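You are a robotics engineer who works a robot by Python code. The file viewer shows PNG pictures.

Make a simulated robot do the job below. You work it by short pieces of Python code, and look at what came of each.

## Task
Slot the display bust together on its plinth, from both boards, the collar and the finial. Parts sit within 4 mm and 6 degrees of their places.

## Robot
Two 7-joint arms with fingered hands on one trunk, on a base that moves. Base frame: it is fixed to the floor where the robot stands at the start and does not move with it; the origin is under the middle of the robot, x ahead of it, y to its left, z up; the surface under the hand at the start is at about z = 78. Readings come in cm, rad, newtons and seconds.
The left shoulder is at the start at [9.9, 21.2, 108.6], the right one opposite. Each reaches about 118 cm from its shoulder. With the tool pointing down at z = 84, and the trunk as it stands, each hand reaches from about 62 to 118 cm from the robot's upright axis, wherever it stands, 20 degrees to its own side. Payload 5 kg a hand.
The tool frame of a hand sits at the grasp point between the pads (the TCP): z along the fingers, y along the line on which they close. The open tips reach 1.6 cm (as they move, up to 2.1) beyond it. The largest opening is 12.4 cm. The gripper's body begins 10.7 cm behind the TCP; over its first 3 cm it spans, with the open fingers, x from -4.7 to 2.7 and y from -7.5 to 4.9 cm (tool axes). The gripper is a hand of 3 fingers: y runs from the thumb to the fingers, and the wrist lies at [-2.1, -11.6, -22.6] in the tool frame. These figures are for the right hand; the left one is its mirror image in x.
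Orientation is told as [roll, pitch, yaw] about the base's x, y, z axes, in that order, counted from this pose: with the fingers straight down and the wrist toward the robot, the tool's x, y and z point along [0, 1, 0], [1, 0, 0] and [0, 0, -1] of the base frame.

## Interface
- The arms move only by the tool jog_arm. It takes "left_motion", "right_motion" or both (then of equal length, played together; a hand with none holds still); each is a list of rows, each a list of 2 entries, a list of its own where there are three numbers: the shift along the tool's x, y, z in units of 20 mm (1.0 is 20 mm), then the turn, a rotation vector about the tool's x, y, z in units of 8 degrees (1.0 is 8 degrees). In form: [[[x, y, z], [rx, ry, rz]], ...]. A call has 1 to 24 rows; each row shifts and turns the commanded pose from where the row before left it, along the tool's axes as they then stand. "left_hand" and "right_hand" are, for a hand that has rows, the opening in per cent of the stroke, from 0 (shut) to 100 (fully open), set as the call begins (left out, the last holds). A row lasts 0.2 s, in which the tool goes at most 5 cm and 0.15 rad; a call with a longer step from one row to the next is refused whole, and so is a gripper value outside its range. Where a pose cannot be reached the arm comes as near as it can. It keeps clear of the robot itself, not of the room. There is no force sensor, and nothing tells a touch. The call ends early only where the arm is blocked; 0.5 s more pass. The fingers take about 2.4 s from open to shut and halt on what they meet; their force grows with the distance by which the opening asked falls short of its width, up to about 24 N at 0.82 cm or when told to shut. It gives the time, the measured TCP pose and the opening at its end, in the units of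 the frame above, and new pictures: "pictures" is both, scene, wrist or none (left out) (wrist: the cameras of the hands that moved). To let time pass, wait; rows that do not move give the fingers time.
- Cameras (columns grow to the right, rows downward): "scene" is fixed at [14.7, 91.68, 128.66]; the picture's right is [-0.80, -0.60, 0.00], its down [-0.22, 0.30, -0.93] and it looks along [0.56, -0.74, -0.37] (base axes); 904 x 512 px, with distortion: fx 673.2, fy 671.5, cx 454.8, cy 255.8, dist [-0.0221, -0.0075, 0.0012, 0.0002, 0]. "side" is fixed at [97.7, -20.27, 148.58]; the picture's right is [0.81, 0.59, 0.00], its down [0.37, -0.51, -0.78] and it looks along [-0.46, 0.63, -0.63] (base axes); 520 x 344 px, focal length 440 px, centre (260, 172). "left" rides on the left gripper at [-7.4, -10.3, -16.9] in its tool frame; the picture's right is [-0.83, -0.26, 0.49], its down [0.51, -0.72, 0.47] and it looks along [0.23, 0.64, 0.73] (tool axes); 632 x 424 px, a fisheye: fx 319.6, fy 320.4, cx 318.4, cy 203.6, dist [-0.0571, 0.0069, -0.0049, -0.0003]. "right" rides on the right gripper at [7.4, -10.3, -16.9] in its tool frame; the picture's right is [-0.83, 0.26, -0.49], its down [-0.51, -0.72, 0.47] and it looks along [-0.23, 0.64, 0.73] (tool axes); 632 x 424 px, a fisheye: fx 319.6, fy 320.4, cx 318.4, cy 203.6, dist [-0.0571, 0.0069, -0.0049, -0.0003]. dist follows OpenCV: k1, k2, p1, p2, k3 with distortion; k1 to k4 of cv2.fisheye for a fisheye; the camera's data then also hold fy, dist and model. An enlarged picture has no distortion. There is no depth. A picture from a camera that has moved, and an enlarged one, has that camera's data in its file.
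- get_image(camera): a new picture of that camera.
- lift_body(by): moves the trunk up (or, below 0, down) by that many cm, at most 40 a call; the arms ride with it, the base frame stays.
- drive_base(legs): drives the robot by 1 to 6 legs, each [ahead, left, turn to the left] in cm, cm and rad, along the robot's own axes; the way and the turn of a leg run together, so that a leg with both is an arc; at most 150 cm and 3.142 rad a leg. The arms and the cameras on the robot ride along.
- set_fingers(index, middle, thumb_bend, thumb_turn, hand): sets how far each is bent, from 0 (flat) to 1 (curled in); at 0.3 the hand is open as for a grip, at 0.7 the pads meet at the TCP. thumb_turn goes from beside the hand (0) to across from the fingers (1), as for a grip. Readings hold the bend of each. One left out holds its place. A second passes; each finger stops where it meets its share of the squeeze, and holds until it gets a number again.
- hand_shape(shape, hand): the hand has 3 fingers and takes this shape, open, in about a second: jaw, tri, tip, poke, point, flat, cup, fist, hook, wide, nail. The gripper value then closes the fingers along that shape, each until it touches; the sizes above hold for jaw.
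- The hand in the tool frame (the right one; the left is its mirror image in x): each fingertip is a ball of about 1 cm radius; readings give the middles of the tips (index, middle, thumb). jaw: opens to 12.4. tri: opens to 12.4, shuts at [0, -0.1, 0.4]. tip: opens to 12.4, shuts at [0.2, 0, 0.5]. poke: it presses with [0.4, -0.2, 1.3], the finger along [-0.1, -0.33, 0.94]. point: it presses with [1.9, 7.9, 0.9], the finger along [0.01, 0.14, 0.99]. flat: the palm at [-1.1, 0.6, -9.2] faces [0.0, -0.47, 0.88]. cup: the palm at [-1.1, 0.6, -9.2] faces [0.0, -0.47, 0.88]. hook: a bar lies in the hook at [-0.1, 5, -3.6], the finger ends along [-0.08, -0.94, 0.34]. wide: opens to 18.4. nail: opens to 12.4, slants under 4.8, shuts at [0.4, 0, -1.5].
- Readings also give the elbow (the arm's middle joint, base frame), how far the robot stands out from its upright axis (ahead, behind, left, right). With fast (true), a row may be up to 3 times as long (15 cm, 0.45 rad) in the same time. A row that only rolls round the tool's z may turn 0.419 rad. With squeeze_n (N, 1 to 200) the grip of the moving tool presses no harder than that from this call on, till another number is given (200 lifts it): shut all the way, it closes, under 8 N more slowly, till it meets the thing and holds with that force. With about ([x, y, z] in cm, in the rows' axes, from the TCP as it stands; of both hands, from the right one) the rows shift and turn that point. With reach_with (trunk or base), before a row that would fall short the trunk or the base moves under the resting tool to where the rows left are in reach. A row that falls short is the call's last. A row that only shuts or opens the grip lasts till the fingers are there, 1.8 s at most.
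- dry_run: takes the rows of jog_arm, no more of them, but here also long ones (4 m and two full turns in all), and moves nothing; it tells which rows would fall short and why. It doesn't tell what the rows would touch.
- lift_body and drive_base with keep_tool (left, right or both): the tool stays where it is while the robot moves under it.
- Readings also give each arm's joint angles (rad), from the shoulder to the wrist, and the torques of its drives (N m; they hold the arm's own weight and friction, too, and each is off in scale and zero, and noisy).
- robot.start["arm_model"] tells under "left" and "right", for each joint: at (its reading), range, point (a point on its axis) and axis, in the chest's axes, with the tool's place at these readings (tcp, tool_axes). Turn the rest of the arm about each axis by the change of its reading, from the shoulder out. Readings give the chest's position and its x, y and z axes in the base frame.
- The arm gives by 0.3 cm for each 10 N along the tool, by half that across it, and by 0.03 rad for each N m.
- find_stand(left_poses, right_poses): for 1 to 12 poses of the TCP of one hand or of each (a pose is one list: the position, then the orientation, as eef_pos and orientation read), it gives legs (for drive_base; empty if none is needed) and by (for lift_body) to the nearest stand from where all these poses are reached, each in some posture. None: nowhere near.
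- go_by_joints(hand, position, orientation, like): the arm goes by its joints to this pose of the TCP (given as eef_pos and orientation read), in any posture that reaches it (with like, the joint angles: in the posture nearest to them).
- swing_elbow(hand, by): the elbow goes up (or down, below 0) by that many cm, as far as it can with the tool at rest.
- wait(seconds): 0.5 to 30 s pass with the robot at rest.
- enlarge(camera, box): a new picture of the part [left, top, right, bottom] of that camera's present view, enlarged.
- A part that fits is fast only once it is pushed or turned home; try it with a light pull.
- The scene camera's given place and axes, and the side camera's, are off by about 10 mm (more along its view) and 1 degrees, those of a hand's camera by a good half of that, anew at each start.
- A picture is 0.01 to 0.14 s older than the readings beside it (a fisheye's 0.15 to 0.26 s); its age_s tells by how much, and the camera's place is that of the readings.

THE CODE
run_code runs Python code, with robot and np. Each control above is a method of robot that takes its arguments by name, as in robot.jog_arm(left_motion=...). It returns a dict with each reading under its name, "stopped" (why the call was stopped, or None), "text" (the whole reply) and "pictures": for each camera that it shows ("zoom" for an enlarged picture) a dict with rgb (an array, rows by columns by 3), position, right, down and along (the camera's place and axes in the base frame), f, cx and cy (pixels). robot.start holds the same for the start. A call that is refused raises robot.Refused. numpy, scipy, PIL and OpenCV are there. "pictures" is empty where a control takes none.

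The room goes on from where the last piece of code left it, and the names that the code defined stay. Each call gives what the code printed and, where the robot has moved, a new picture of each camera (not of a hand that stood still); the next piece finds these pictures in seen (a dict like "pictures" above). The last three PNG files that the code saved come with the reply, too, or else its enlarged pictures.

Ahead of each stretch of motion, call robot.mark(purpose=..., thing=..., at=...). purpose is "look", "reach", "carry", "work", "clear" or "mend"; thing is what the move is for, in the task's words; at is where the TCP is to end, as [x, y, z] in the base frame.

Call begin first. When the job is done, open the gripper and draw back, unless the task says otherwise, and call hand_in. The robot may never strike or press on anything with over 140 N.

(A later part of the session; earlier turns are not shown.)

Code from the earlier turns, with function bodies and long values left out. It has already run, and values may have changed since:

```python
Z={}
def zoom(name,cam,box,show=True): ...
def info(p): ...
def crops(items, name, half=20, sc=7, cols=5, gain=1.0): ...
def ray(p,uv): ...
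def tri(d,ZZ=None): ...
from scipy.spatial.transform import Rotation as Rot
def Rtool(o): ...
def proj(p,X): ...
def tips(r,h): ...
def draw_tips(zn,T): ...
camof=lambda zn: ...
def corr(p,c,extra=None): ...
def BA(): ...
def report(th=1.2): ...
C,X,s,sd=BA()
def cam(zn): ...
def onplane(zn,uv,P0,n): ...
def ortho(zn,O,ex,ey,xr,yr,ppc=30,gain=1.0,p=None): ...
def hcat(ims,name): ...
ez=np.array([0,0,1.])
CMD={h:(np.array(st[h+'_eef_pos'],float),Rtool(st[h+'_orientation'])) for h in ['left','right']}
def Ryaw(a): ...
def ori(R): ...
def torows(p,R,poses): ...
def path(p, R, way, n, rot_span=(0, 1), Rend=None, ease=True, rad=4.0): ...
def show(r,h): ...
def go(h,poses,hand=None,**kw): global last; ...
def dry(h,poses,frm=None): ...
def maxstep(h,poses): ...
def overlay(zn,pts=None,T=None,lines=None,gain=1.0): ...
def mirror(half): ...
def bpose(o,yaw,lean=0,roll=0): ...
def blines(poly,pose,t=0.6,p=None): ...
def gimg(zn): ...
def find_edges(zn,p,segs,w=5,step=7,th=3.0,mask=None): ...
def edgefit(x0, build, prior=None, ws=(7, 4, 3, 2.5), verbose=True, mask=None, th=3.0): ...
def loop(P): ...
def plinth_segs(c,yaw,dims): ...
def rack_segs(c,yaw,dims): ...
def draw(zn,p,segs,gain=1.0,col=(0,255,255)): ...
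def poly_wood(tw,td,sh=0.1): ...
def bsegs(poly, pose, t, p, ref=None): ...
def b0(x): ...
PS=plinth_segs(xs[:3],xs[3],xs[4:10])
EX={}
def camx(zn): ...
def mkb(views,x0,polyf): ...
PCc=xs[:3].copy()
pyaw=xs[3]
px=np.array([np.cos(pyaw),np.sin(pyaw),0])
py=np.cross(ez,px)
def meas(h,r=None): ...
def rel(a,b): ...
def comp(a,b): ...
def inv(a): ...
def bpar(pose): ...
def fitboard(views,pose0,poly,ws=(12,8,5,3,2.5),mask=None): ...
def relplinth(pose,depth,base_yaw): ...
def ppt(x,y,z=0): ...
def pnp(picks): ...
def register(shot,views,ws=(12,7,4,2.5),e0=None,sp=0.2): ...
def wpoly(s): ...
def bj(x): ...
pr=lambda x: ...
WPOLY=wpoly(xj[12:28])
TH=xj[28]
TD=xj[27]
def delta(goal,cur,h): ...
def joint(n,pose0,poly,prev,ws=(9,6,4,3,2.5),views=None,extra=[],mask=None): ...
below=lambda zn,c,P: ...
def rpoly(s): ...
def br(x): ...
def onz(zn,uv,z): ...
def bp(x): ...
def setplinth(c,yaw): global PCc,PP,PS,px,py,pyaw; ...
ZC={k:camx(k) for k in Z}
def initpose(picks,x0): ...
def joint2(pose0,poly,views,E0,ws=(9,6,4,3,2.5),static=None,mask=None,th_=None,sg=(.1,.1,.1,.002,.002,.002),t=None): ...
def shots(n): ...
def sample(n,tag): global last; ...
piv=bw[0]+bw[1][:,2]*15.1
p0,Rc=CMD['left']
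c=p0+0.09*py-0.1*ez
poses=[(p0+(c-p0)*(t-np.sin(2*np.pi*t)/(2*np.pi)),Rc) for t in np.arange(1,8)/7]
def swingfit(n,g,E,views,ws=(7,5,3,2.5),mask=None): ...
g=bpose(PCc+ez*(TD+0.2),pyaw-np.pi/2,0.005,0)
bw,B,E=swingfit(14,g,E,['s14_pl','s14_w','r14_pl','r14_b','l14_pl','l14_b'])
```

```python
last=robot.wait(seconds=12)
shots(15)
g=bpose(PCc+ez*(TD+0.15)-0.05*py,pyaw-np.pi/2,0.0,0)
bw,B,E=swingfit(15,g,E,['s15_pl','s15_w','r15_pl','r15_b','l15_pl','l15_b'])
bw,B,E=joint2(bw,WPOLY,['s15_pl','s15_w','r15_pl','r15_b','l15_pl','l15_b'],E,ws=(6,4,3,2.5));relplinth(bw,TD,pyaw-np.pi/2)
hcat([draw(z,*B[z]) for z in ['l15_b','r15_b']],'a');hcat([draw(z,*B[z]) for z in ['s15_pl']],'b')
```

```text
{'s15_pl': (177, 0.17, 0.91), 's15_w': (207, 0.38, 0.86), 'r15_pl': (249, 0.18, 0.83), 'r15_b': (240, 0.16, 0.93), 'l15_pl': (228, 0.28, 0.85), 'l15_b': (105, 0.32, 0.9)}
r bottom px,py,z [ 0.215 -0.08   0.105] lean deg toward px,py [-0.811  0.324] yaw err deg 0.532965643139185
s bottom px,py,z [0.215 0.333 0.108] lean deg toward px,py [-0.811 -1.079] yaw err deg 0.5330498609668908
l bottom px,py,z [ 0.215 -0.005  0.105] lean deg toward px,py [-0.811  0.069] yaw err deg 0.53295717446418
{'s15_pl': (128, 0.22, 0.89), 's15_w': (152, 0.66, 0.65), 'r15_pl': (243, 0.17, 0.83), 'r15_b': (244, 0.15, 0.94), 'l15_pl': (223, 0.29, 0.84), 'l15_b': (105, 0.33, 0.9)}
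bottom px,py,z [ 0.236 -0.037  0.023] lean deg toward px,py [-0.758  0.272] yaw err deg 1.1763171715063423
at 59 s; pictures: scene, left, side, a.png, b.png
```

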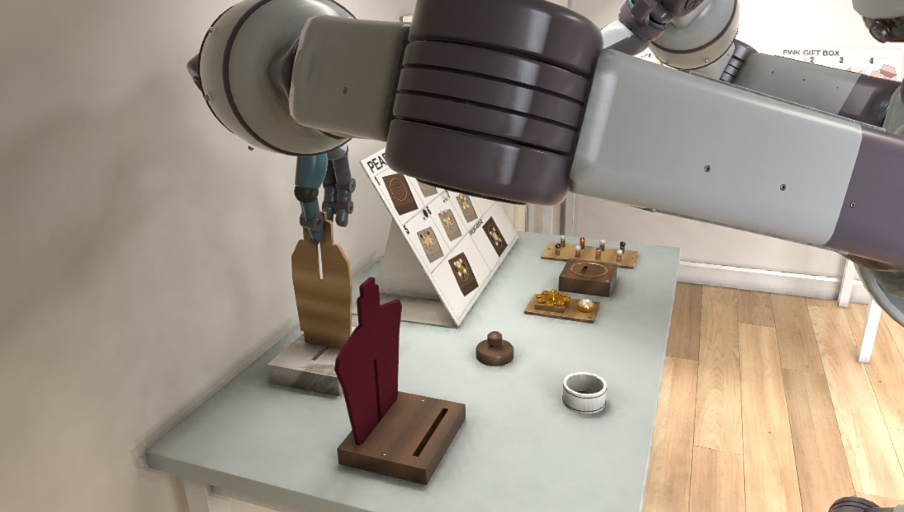

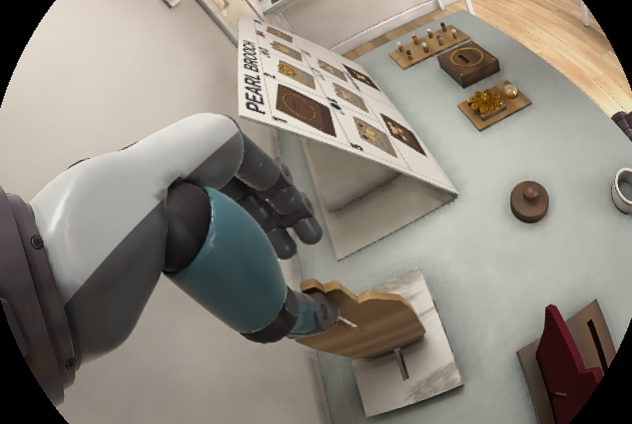

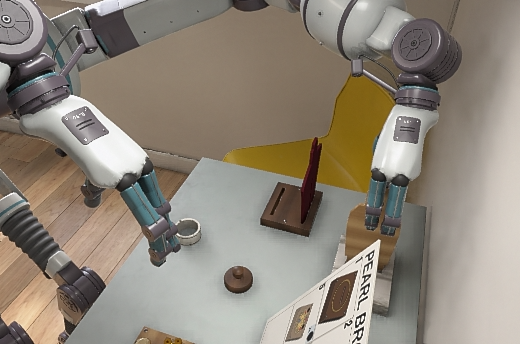

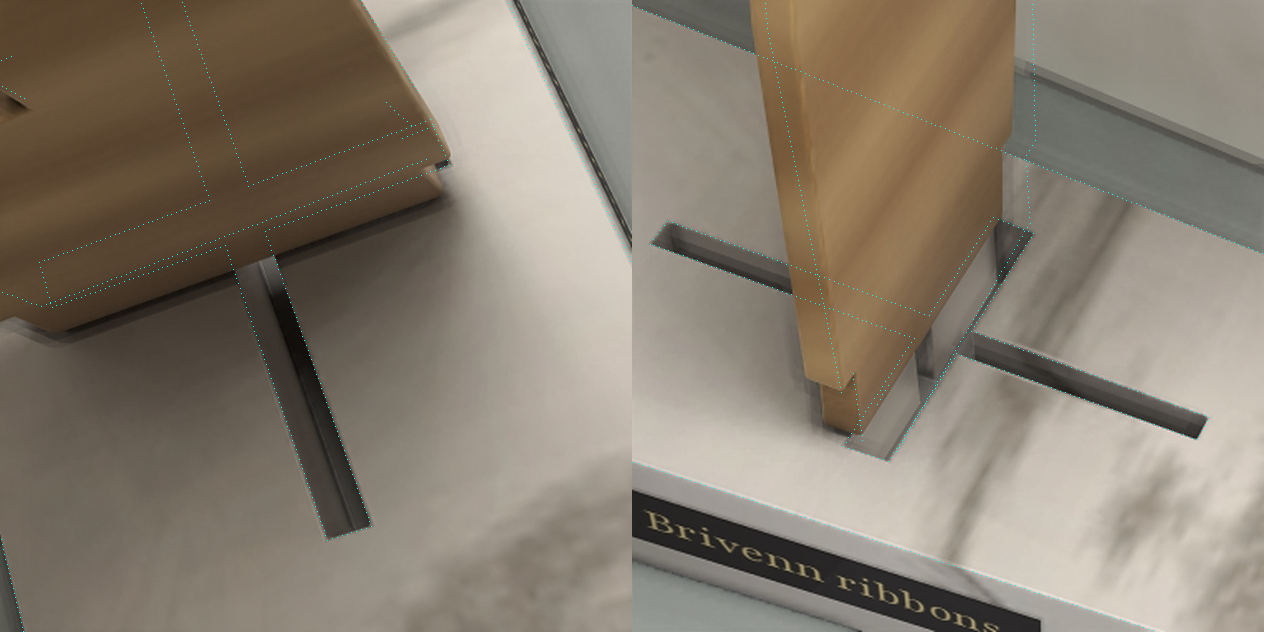

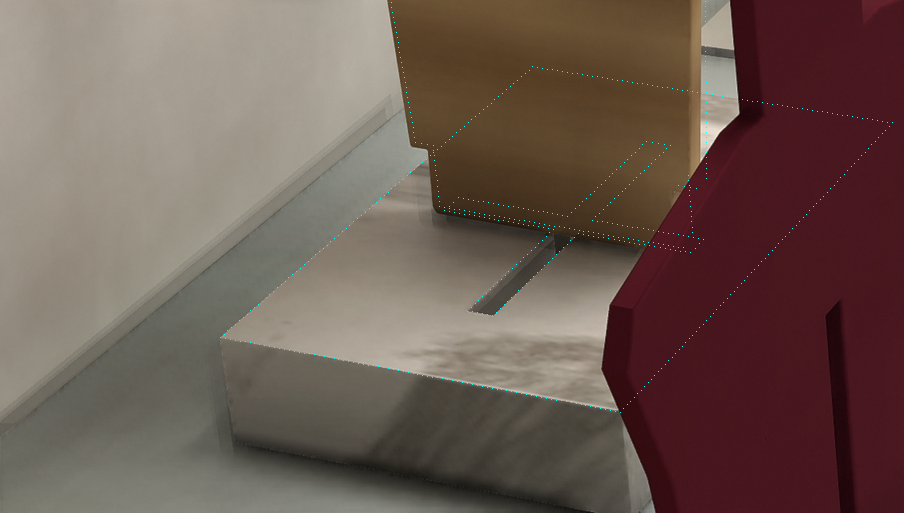

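```python
p0,Rc=CMD['left'];c=p0+1.9*py+0.3*ez
poses=[(p0+0.2*ez+0.2*py,Rc),(p0+0.3*ez+0.7*py,Rc),(p0+0.3*ez+1.2*py,Rc),(p0+0.3*ez+1.65*py,Rc),(c,Rc),(c,Rc),(c,Rc)]
robot.mark(purpose='mend',thing='wooden board',at=list(map(float,c)))
r=go('left',poses,hand=0,squeeze_n=9)
def shots(n):
    zoom(f'l{n}_pl','left',[335,250,465,410],False);zoom(f'l{n}_b','left',[350,298,430,368],False)
    zoom(f's{n}_pl','scene',[258,305,358,395],False);zoom(f's{n}_w','scene',[275,195,375,350],False)
    zoom(f'r{n}_pl','right',[65,50,175,165],False);zoom(f'r{n}_b','right',[100,85,145,130],False)
shots(16)
hcat([overlay('l16_b'),overlay('r16_b'),overlay('r16_pl')],'a');hcat([overlay('s16_pl'),overlay('s16_w')],'b')
```

```text
t 60.9 stopped None left pos [82.03, 34.89, 98.83] ori [-0.018, -0.032, -1.205] gap 0.01 tips [[-0.93, 0.6, 0.48], [1.5, 0.6, 0.54], [0.05, -1.02, 0.35]]
  cmd [81.902 34.772 98.932] [-0.014 -0.034 -1.211] err [ 0.128  0.118 -0.102] rot [0.001 0.004 0.006] chest [8.34, -0.02, 109.75]
  joints [-0.412, 2.19, 1.016, 1.372, 2.459, -1.126, -1.019] torq [29.57, 14.56, 15.38, -2.84, 1.27, 0.71, 0.14] elbow [36.82, 58.13, 122.15]
at 61 s; pictures: scene, left, side, a.png, b.png
```

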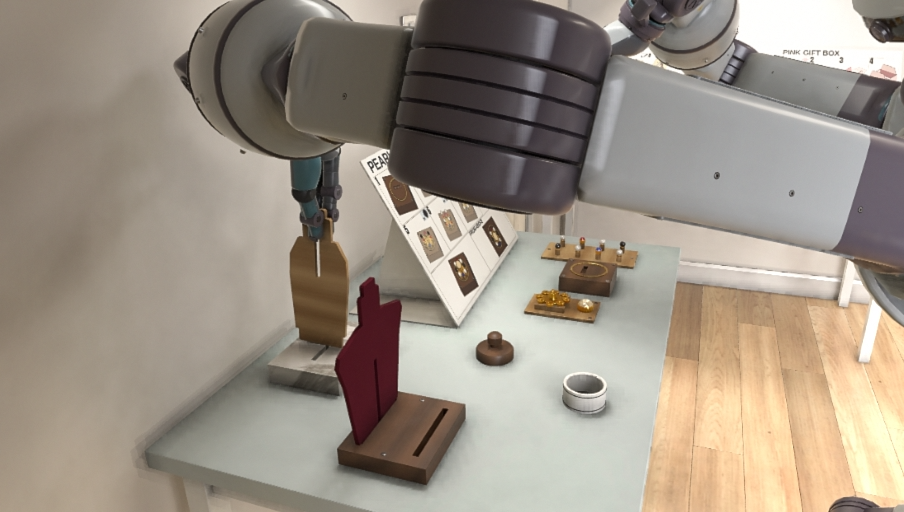

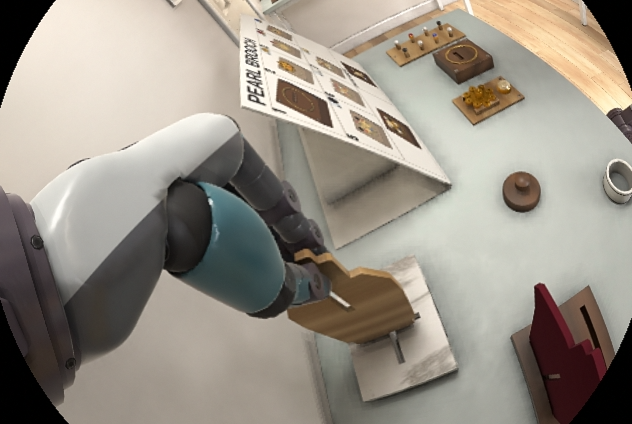

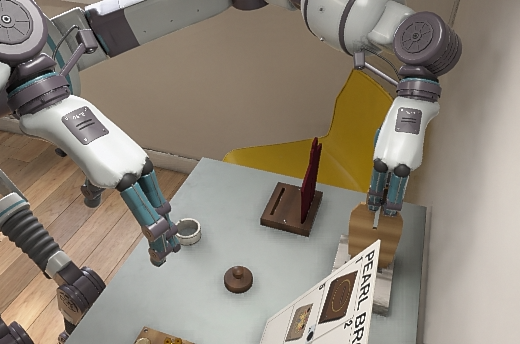

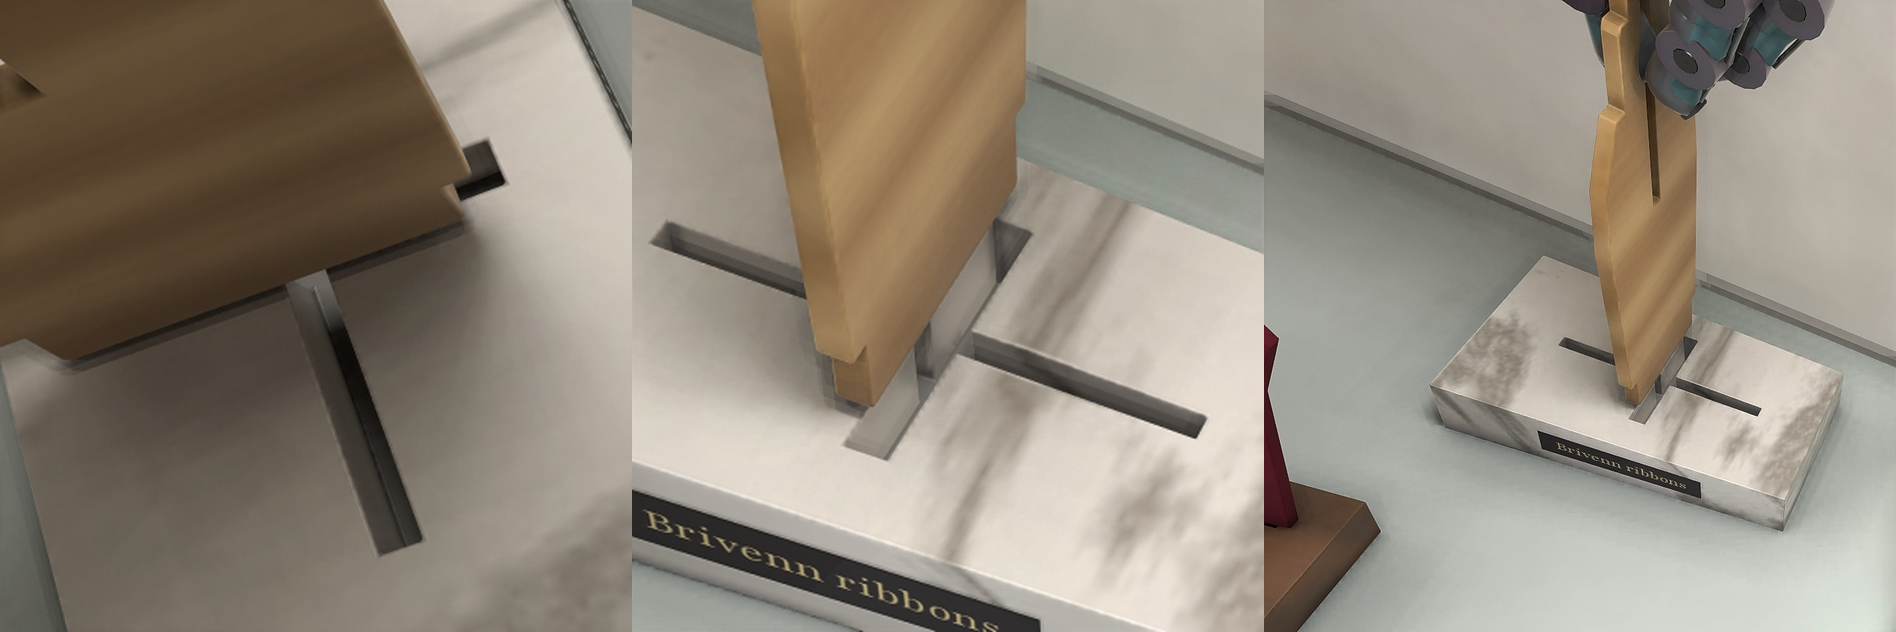

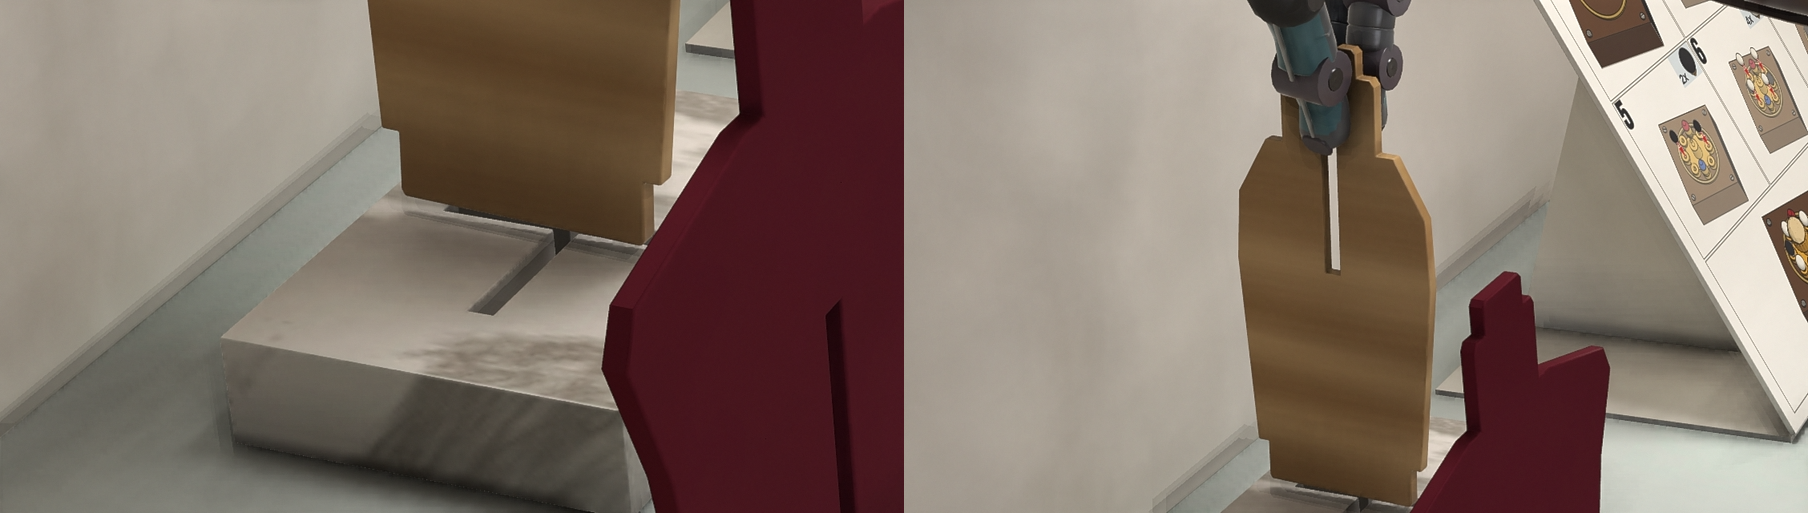

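```python
def setZC(n,E):
    for k in Z:
        if k[1:].startswith(f'{n}_'): ZC[k]=corr(Z[k],C[camof(k)],{'s':EX['s4'],'r':E['r'],'l':E['l']}.get(k[0]))
setZC(16,E)
g=initpose([('s16_pl',(-.27,3.45,-1.756),(403,195)),('s16_pl',(-.27,-3.45,-1.756),(643,245)),('s16_w',(-.27,4.34,11.456),(1239-904,190)),('s16_w',(-.27,-2.17,13.93),(1376-904,155)),('r16_b',(.27,-3.45,-1.756),(875-632,408)),('r16_b',(.27,3.45,-1.756),(1018-632,183)),('r16_pl',(.27,-2.17,13.93),(1624-1264,112))],bpar(bw))
bw,B,E=joint2(g,WPOLY,['s16_pl','s16_w','r16_pl','r16_b','l16_pl','l16_b'],E,ws=(7,5,3,2.5));relplinth(bw,TD,pyaw-np.pi/2)
print('tips in board frame',(tips(last,'left')-bw[0])@bw[1])
hcat([draw(z,*B[z]) for z in ['l16_b','r16_b']],'a')
last=robot.wait(seconds=0.5);print(last['left_fingertips'])
shots(17)
bw,B,E=joint2(bw,WPOLY,['s17_pl','s17_w','r17_pl','r17_b','l17_pl','l17_b'],E,ws=(9,7,5,3,2.5));relplinth(bw,TD,pyaw-np.pi/2)
hcat([draw(z,*B[z]) for z in ['l17_b','r17_b']],'b')
```

```text
[ 3.378 -1.456  3.72   0.718 -1.2    2.72  -3.005  4.783 -1.295 -1.189  1.189 -4.929  2.289  2.663]
{'s16_pl': (219, 0.19, 0.89), 's16_w': (199, 0.31, 0.91), 'r16_pl': (297, 0.21, 0.82), 'r16_b': (276, 0.18, 0.89), 'l16_pl': (228, 0.44, 0.76), 'l16_b': (144, 0.34, 0.85)}
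bottom px,py,z [1.004 0.468 0.34 ] lean deg toward px,py [-3.228 -1.515] yaw err deg 0.02558200359394741
tips in board frame [[ 1.558 -0.446 15.309]
 [ 1.427  1.969 15.066]
 [-0.118  0.442 15.275]]
[[-0.85, 0.44, 0.61], [1.63, 0.38, 0.52], [0.05, -1.02, 0.35]]
{'s17_pl': (216, 0.2, 0.93), 's17_w': (219, 0.3, 0.97), 'r17_pl': (317, 0.13, 0.93), 'r17_b': (346, 0.14, 0.97), 'l17_pl': (282, 0.32, 0.91), 'l17_b': (179, 0.38, 0.9)}
bottom px,py,z [0.978 0.801 0.511] lean deg toward px,py [-2.714 -3.134] yaw err deg 0.43371180422583644
at 61 s; pictures: scene, side, a.png, b.png
```

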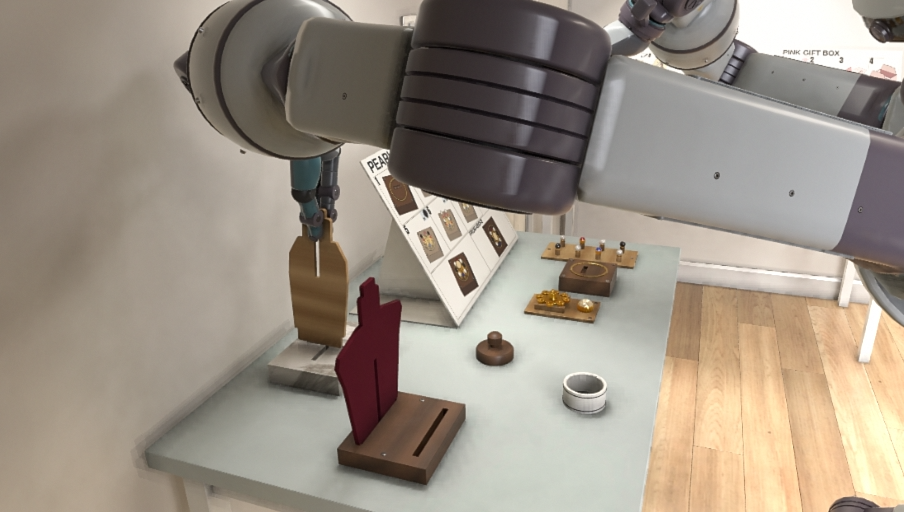

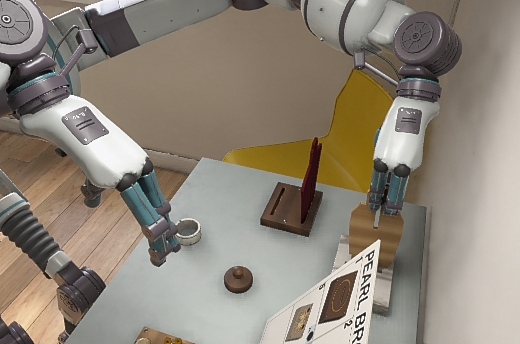

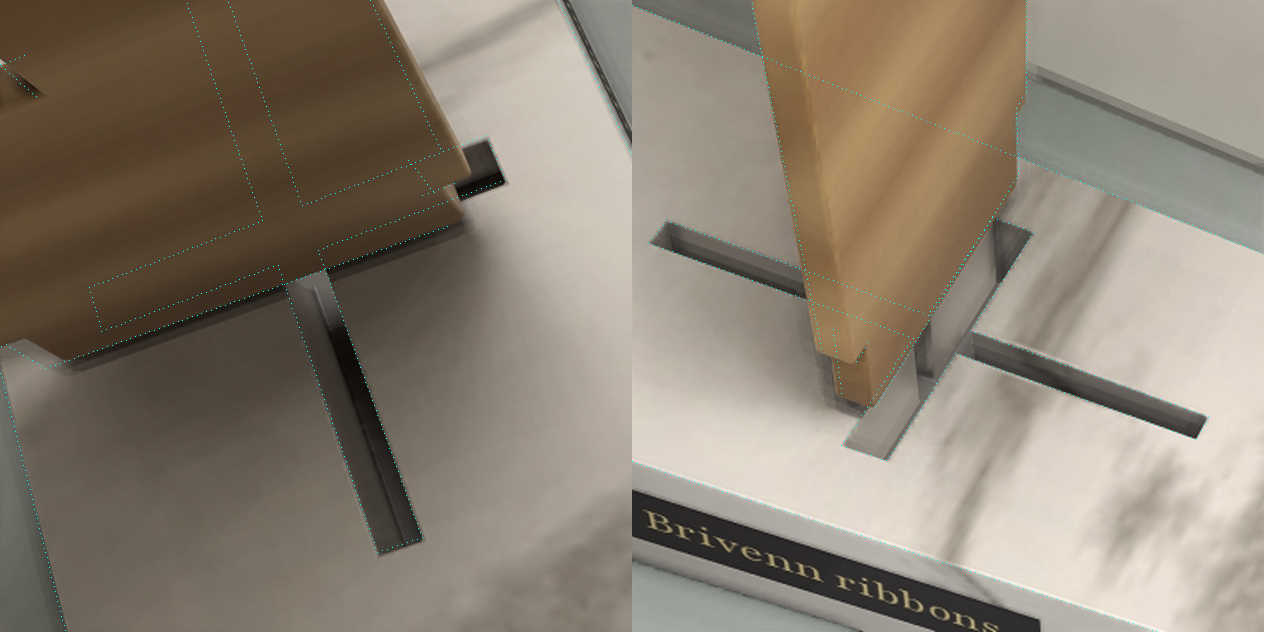

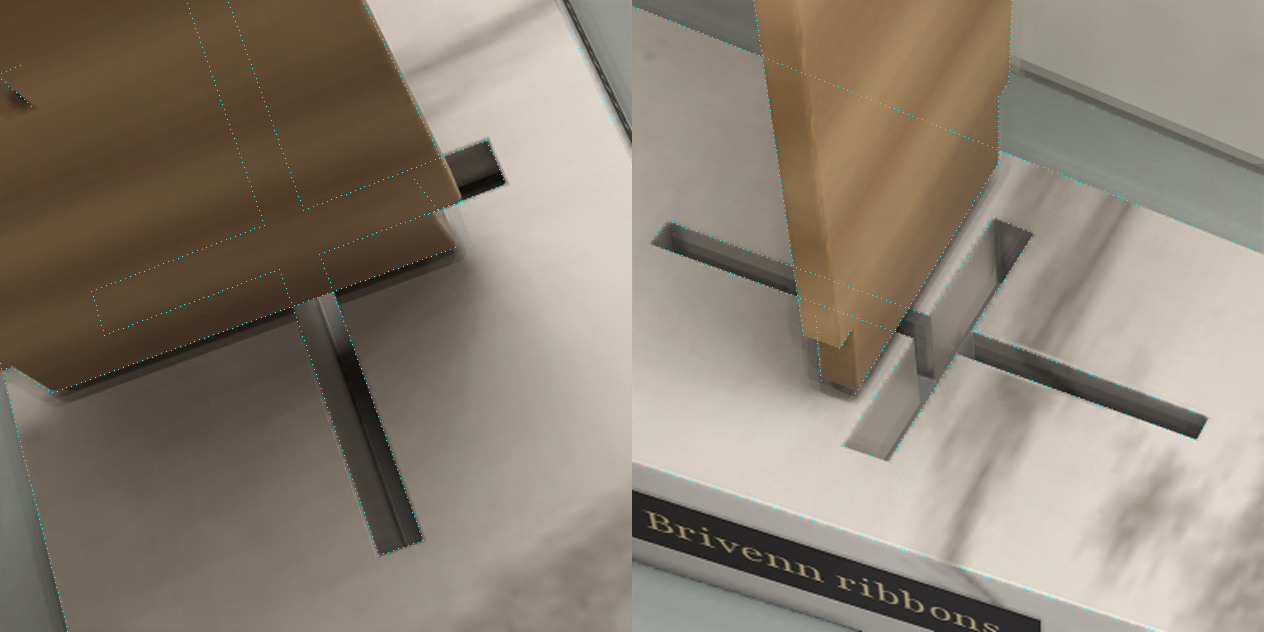

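```python
def measure(n,g,poly=None,mask=None,ws=(12,9,7,5,3,2.5),cams='srl'):
    global E
    shots(n)
    v=[z for z in [f's{n}_pl',f's{n}_w',f'r{n}_pl',f'r{n}_b',f'l{n}_pl',f'l{n}_b'] if z[0] in cams]
    b,B,E=joint2(g,poly or WPOLY,v,E,ws=ws,mask=mask);relplinth(b,TD,pyaw-np.pi/2);return b,B
last=robot.wait(seconds=1.0);print(last['left_fingertips'])
bw,B=measure(18,bw)
hcat([draw(z,*B[z]) for z in ['l18_b','r18_b']],'a')
last=robot.wait(seconds=0.5);print(last['left_fingertips'])
bw,B=measure(19,bw)
hcat([draw(z,*B[z]) for z in ['l19_b','r19_b']],'b')
```

```text
[[-0.85, 0.44, 0.61], [1.63, 0.38, 0.52], [0.05, -1.02, 0.35]]
{'s18_pl': (219, 0.18, 0.95), 's18_w': (220, 0.26, 0.95), 'r18_pl': (311, 0.13, 0.94), 'r18_b': (343, 0.15, 0.99), 'l18_pl': (282, 0.33, 0.9), 'l18_b': (185, 0.46, 0.94)}
bottom px,py,z [0.961 0.812 0.539] lean deg toward px,py [-2.748 -3.101] yaw err deg 0.41827982723079876
[[-0.85, 0.44, 0.61], [1.63, 0.38, 0.52], [0.05, -1.02, 0.35]]
{'s19_pl': (218, 0.17, 0.94), 's19_w': (221, 0.26, 0.95), 'r19_pl': (314, 0.13, 0.93), 'r19_b': (344, 0.15, 0.99), 'l19_pl': (280, 0.37, 0.9), 'l19_b': (187, 0.49, 0.82)}
bottom px,py,z [0.962 0.814 0.54 ] lean deg toward px,py [-2.752 -3.11 ] yaw err deg 0.420415754414631
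at 63 s; pictures: scene, side, a.png, b.png
```

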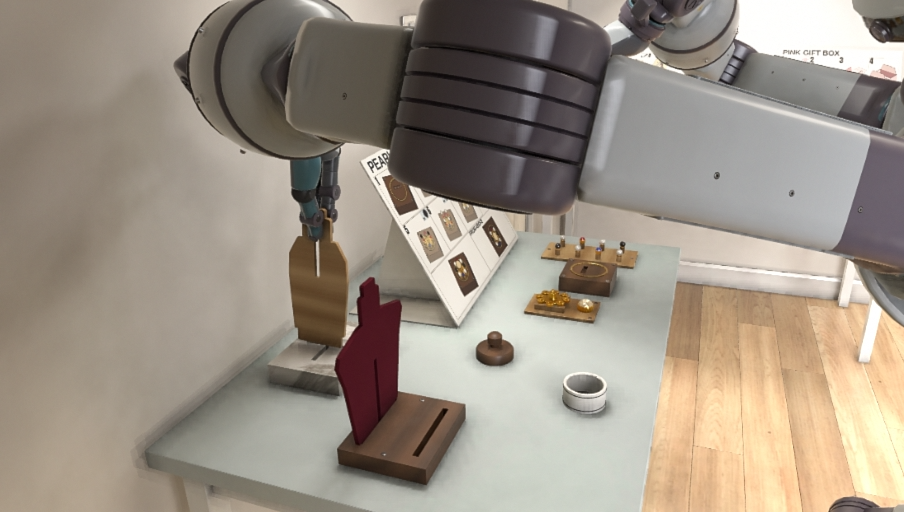

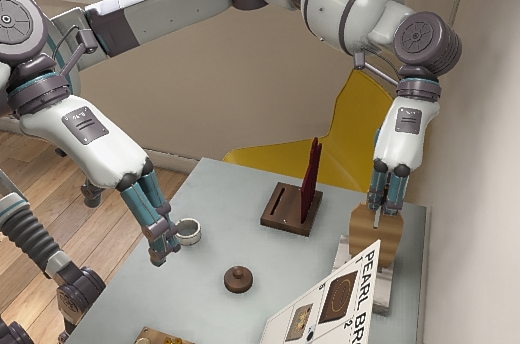

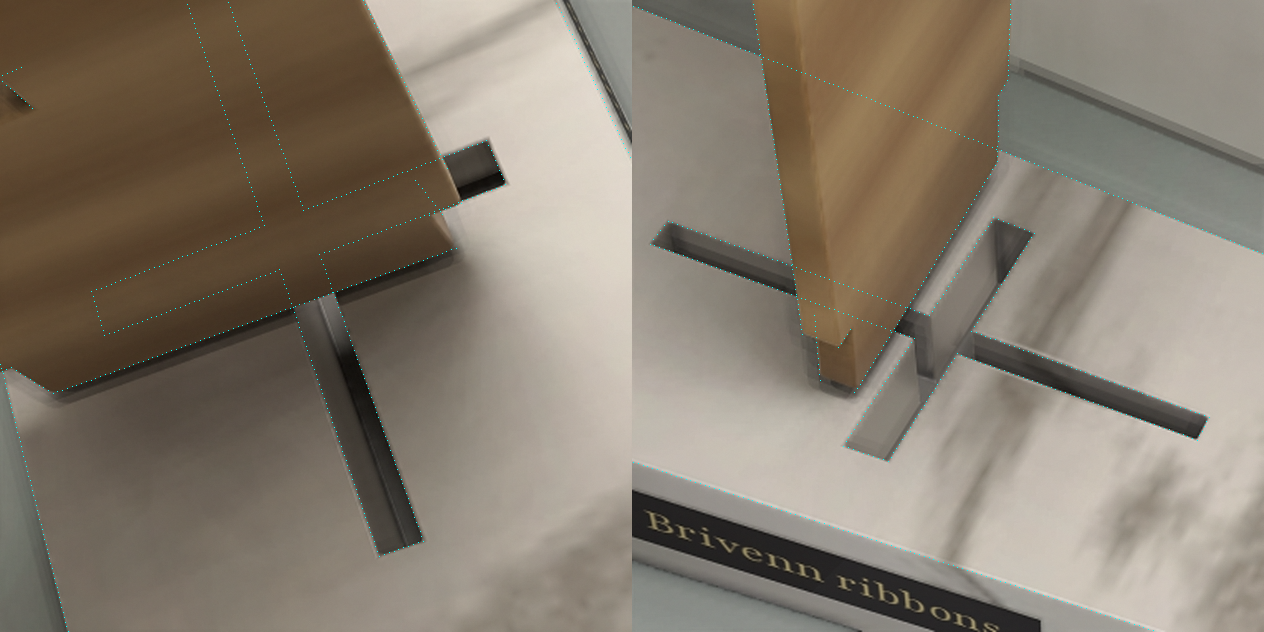

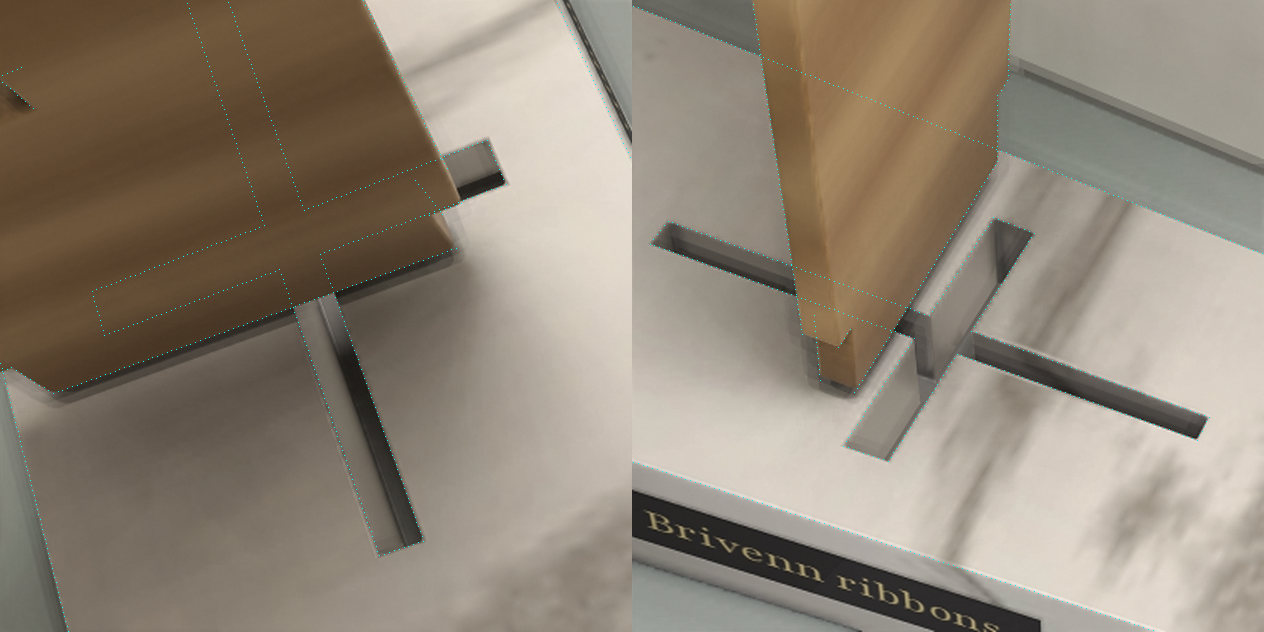

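```python
goal=bpose(PCc+ez*(TD+0.3),pyaw-np.pi/2)
tp,tR=delta(goal,bw,'left');print(tp-CMD['left'][0])
robot.mark(purpose='mend',thing='wooden board',at=list(map(float,tp)))
r=go('left',path(*CMD['left'],[tp],6,Rend=tR))
bw,B=measure(20,goal)
hcat([draw(z,*B[z]) for z in ['l20_b','r20_b']],'a');hcat([draw(z,*B[z]) for z in ['s20_pl']],'b')
```

```text
[-0.165  0.082 -0.16 ]
t 64.6 stopped None left pos [81.94, 34.96, 98.77] ori [-0.067, -0.085, -1.211] gap 0.01 tips [[-0.85, 0.44, 0.61], [1.63, 0.38, 0.52], [0.05, -1.02, 0.35]]
  cmd [81.737 34.854 98.772] [-0.065 -0.086 -1.214] err [ 0.203  0.106 -0.002] rot [0.    0.002 0.003] chest [8.34, -0.02, 109.75]
  joints [-0.449, 2.185, 1.04, 1.337, 2.524, -1.159, -1.051] torq [29.56, 13.6, 15.77, -2.92, 1.43, 0.47, 0.18] elbow [37.1, 58.47, 121.32]
{'s20_pl': (218, 0.25, 0.94), 's20_w': (217, 0.19, 0.96), 'r20_pl': (318, 0.19, 0.9), 'r20_b': (319, 0.2, 0.92), 'l20_pl': (290, 0.43, 0.91), 'l20_b': (191, 0.33, 0.75)}
bottom px,py,z [ 0.014 -0.016  0.282] lean deg toward px,py [-0.096 -0.06 ] yaw err deg 0.07753171322343691
at 65 s; pictures: scene, left, side, a.png, b.png
```

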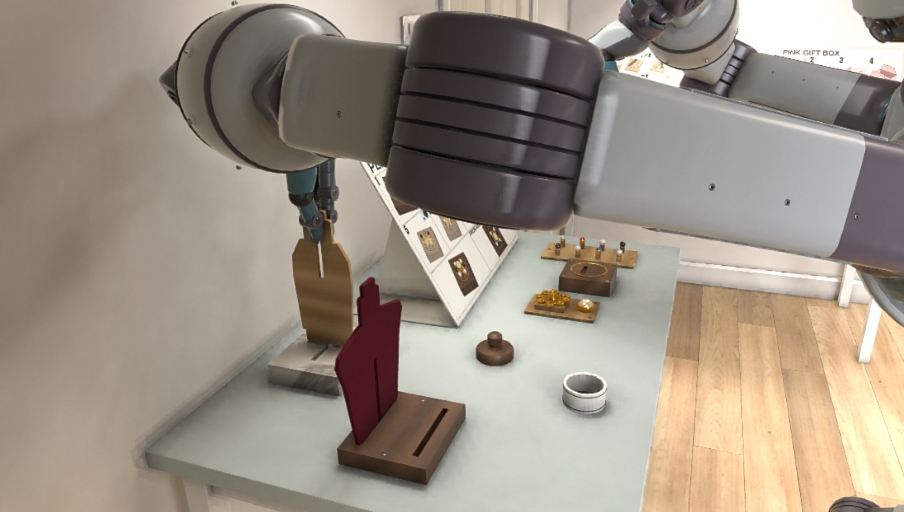

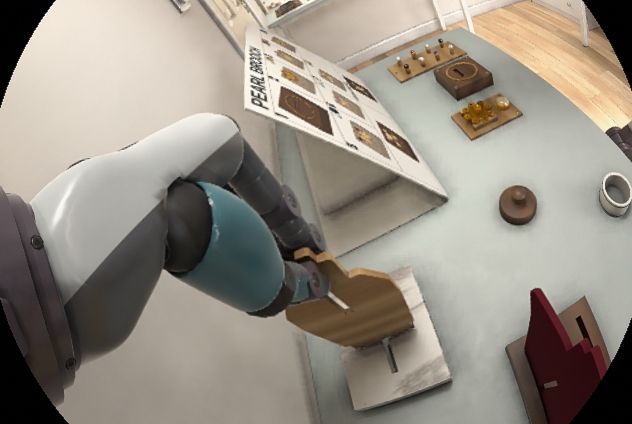

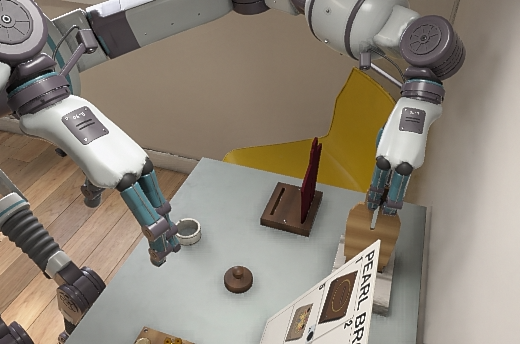

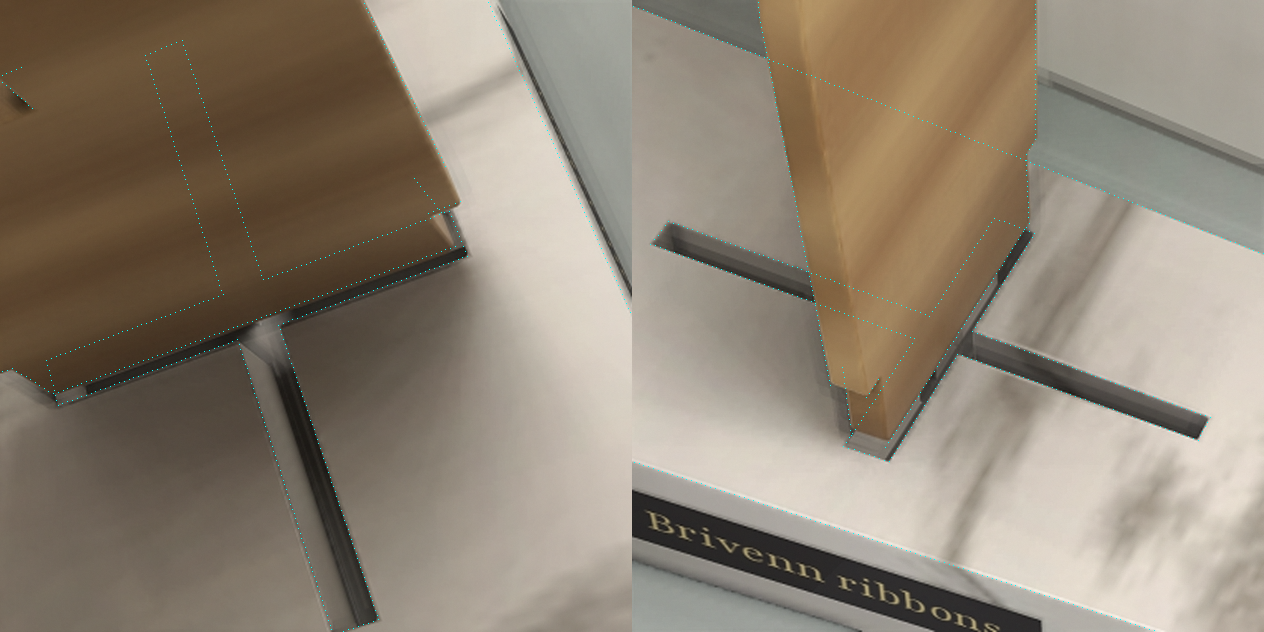

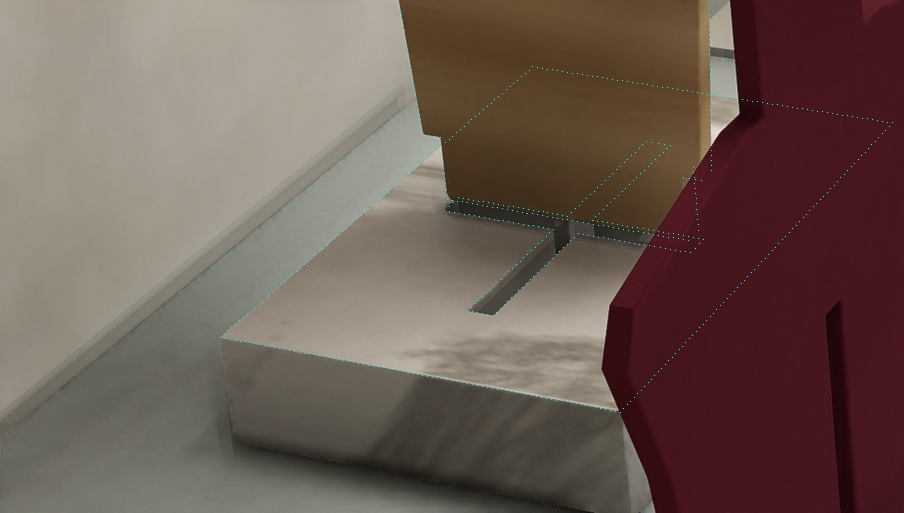

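```python
p0,Rc=CMD['left'];tp=p0-2.15*ez
robot.mark(purpose='mend',thing='wooden board',at=list(map(float,tp)))
r=go('left',[(p0-ez*d,Rc) for d in [0.15,0.35,0.6,0.9,1.25,1.6,1.9,2.1,2.15]])
bw,B=measure(21,bpose(PCc,pyaw-np.pi/2),mask=below,ws=(7,5,3,2.5))
print('tips in board frame',(tips(last,'left')-bw[0])@bw[1])
hcat([draw(z,*B[z]) for z in ['r21_pl','r21_b']],'a')
```

```text
t 66.4 stopped None left pos [81.88, 34.93, 96.63] ori [-0.068, -0.085, -1.211] gap 0.01 tips [[-0.85, 0.44, 0.61], [1.63, 0.38, 0.52], [0.05, -1.02, 0.35]]
  cmd [81.737 34.854 96.622] [-0.065 -0.086 -1.214] err [0.143 0.076 0.008] rot [0.    0.003 0.003] chest [8.33, -0.02, 109.75]
  joints [-0.473, 2.18, 1.037, 1.347, 2.522, -1.133, -1.066] torq [28.41, 13.31, 14.86, -2.37, 1.13, 0.27, 0.14] elbow [37.78, 58.67, 119.94]
{'s21_pl': (195, 0.34, 0.93), 's21_w': (187, 0.23, 0.95), 'r21_pl': (288, 0.13, 0.9), 'r21_b': (285, 0.14, 1.0), 'l21_pl': (259, 0.46, 0.73), 'l21_b': (167, 0.21, 0.96)}
bottom px,py,z [ 0.004 -0.012 -1.744] lean deg toward px,py [-0.088 -0.111] yaw err deg -0.11261130582286336
tips in board frame [[ 1.276 -0.47  15.029]
 [ 1.092  2.004 14.942]
 [-0.242  0.366 15.099]]
at 66 s; pictures: scene, left, side, a.png
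```

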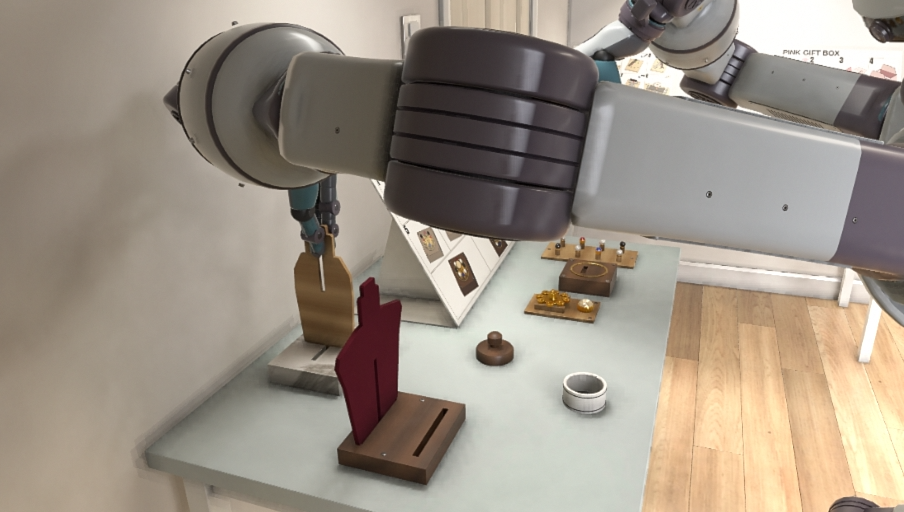

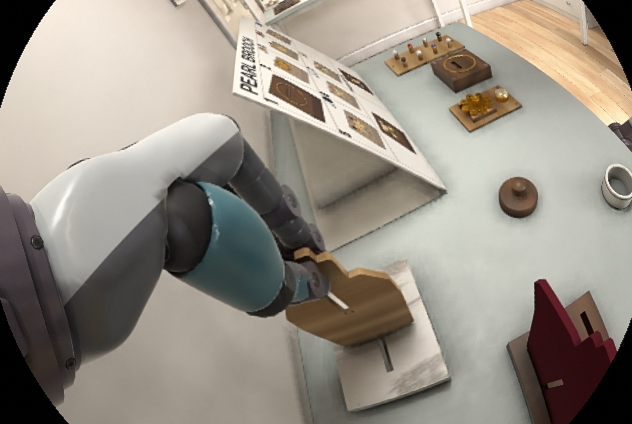

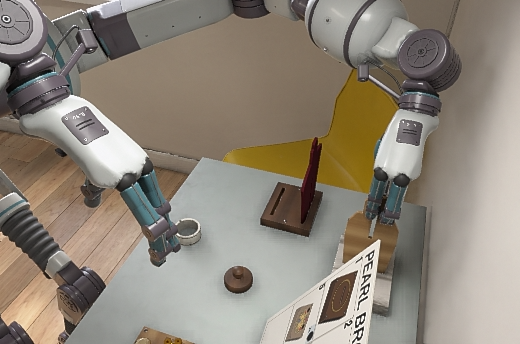

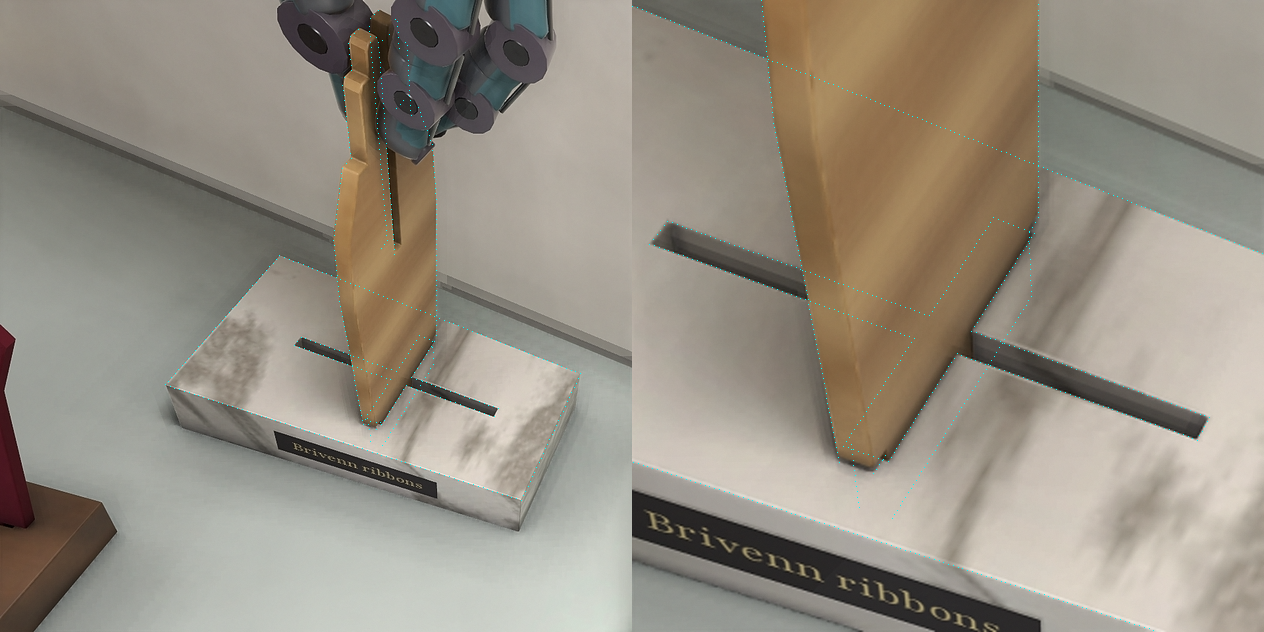

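```python
robot.mark(purpose='mend',thing='wooden board',at=list(map(float,CMD['left'][0])))
last=robot.set_fingers(index=0.48,middle=0.48,hand='left');show(last,'left')
p0,Rc=CMD['left'];th_t=np.array(last['left_fingertips'][2]);T0=p0+Rc@th_t
def thumbpose(d,ang):
    Rn=Rot.from_euler('z',np.radians(ang)).as_matrix()@Rc;return (T0+d-Rn@th_t,Rn)
poses=[thumbpose(py*a-ez*b,c) for a,b,c in [(0.3,0.1,0),(0.7,0.2,0),(1.1,0.3,1),(1.3,0.35,4),(1.4,0.35,8),(1.45,0.35,12),(1.5,0.35,16),(1.55,0.35,20),(1.6,0.35,23),(1.6,0.35,25)]]
robot.mark(purpose='mend',thing='wooden board',at=list(map(float,poses[-1][0])))
r=go('left',poses)
zoom('r22_t','right',[95,25,140,70],False);zoom('s22_h','scene',[280,190,360,275],False)
shots(22)
hcat([overlay('r22_t'),draw('r22_pl',corr(Z['r22_pl'],C['right'],E['r']),PS)],'a');hcat([overlay('s22_h',gain=1.3),draw('s22_pl',corr(Z['s22_pl'],C['scene'],EX['s4']),PS)],'b')
```

```text
t 67.7 stopped None left pos [81.87, 34.93, 96.61] ori [-0.068, -0.085, -1.211] gap 0.88 tips [[-0.8, 1.14, 0.72], [1.61, 1.36, 0.51], [0.08, -1.0, 0.39]]
  cmd [81.737 34.854 96.622] [-0.065 -0.086 -1.214] err [ 0.133  0.076 -0.012] rot [0.    0.003 0.003] chest [8.32, -0.02, 109.75]
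  joints [-0.471, 2.18, 1.037, 1.347, 2.52, -1.133, -1.065] torq [28.55, 12.77, 14.85, -2.13, 1.13, 0.39, 0.13] elbow [37.78, 58.67, 119.94]
t 70.2 stopped None left pos [81.58, 36.68, 96.29] ori [-0.068, -0.087, -0.775] gap 3.05 tips [[-0.79, 3.61, 0.77], [1.61, 4.44, 0.49], [-0.08, -0.88, 0.42]]
  cmd [81.613 36.585 96.272] [-0.065 -0.086 -0.778] err [-0.033  0.095  0.018] rot [-0.003  0.001  0.003] chest [8.33, -0.02, 109.75]
  joints [-0.316, 2.089, 0.878, 1.546, 2.313, -0.826, -0.585] torq [26.94, 18.16, 15.61, -3.11, 0.7, 1.47, 0.2] elbow [32.39, 61.52, 122.07]
at 70 s; pictures: scene, left, side, a.png, b.png
```

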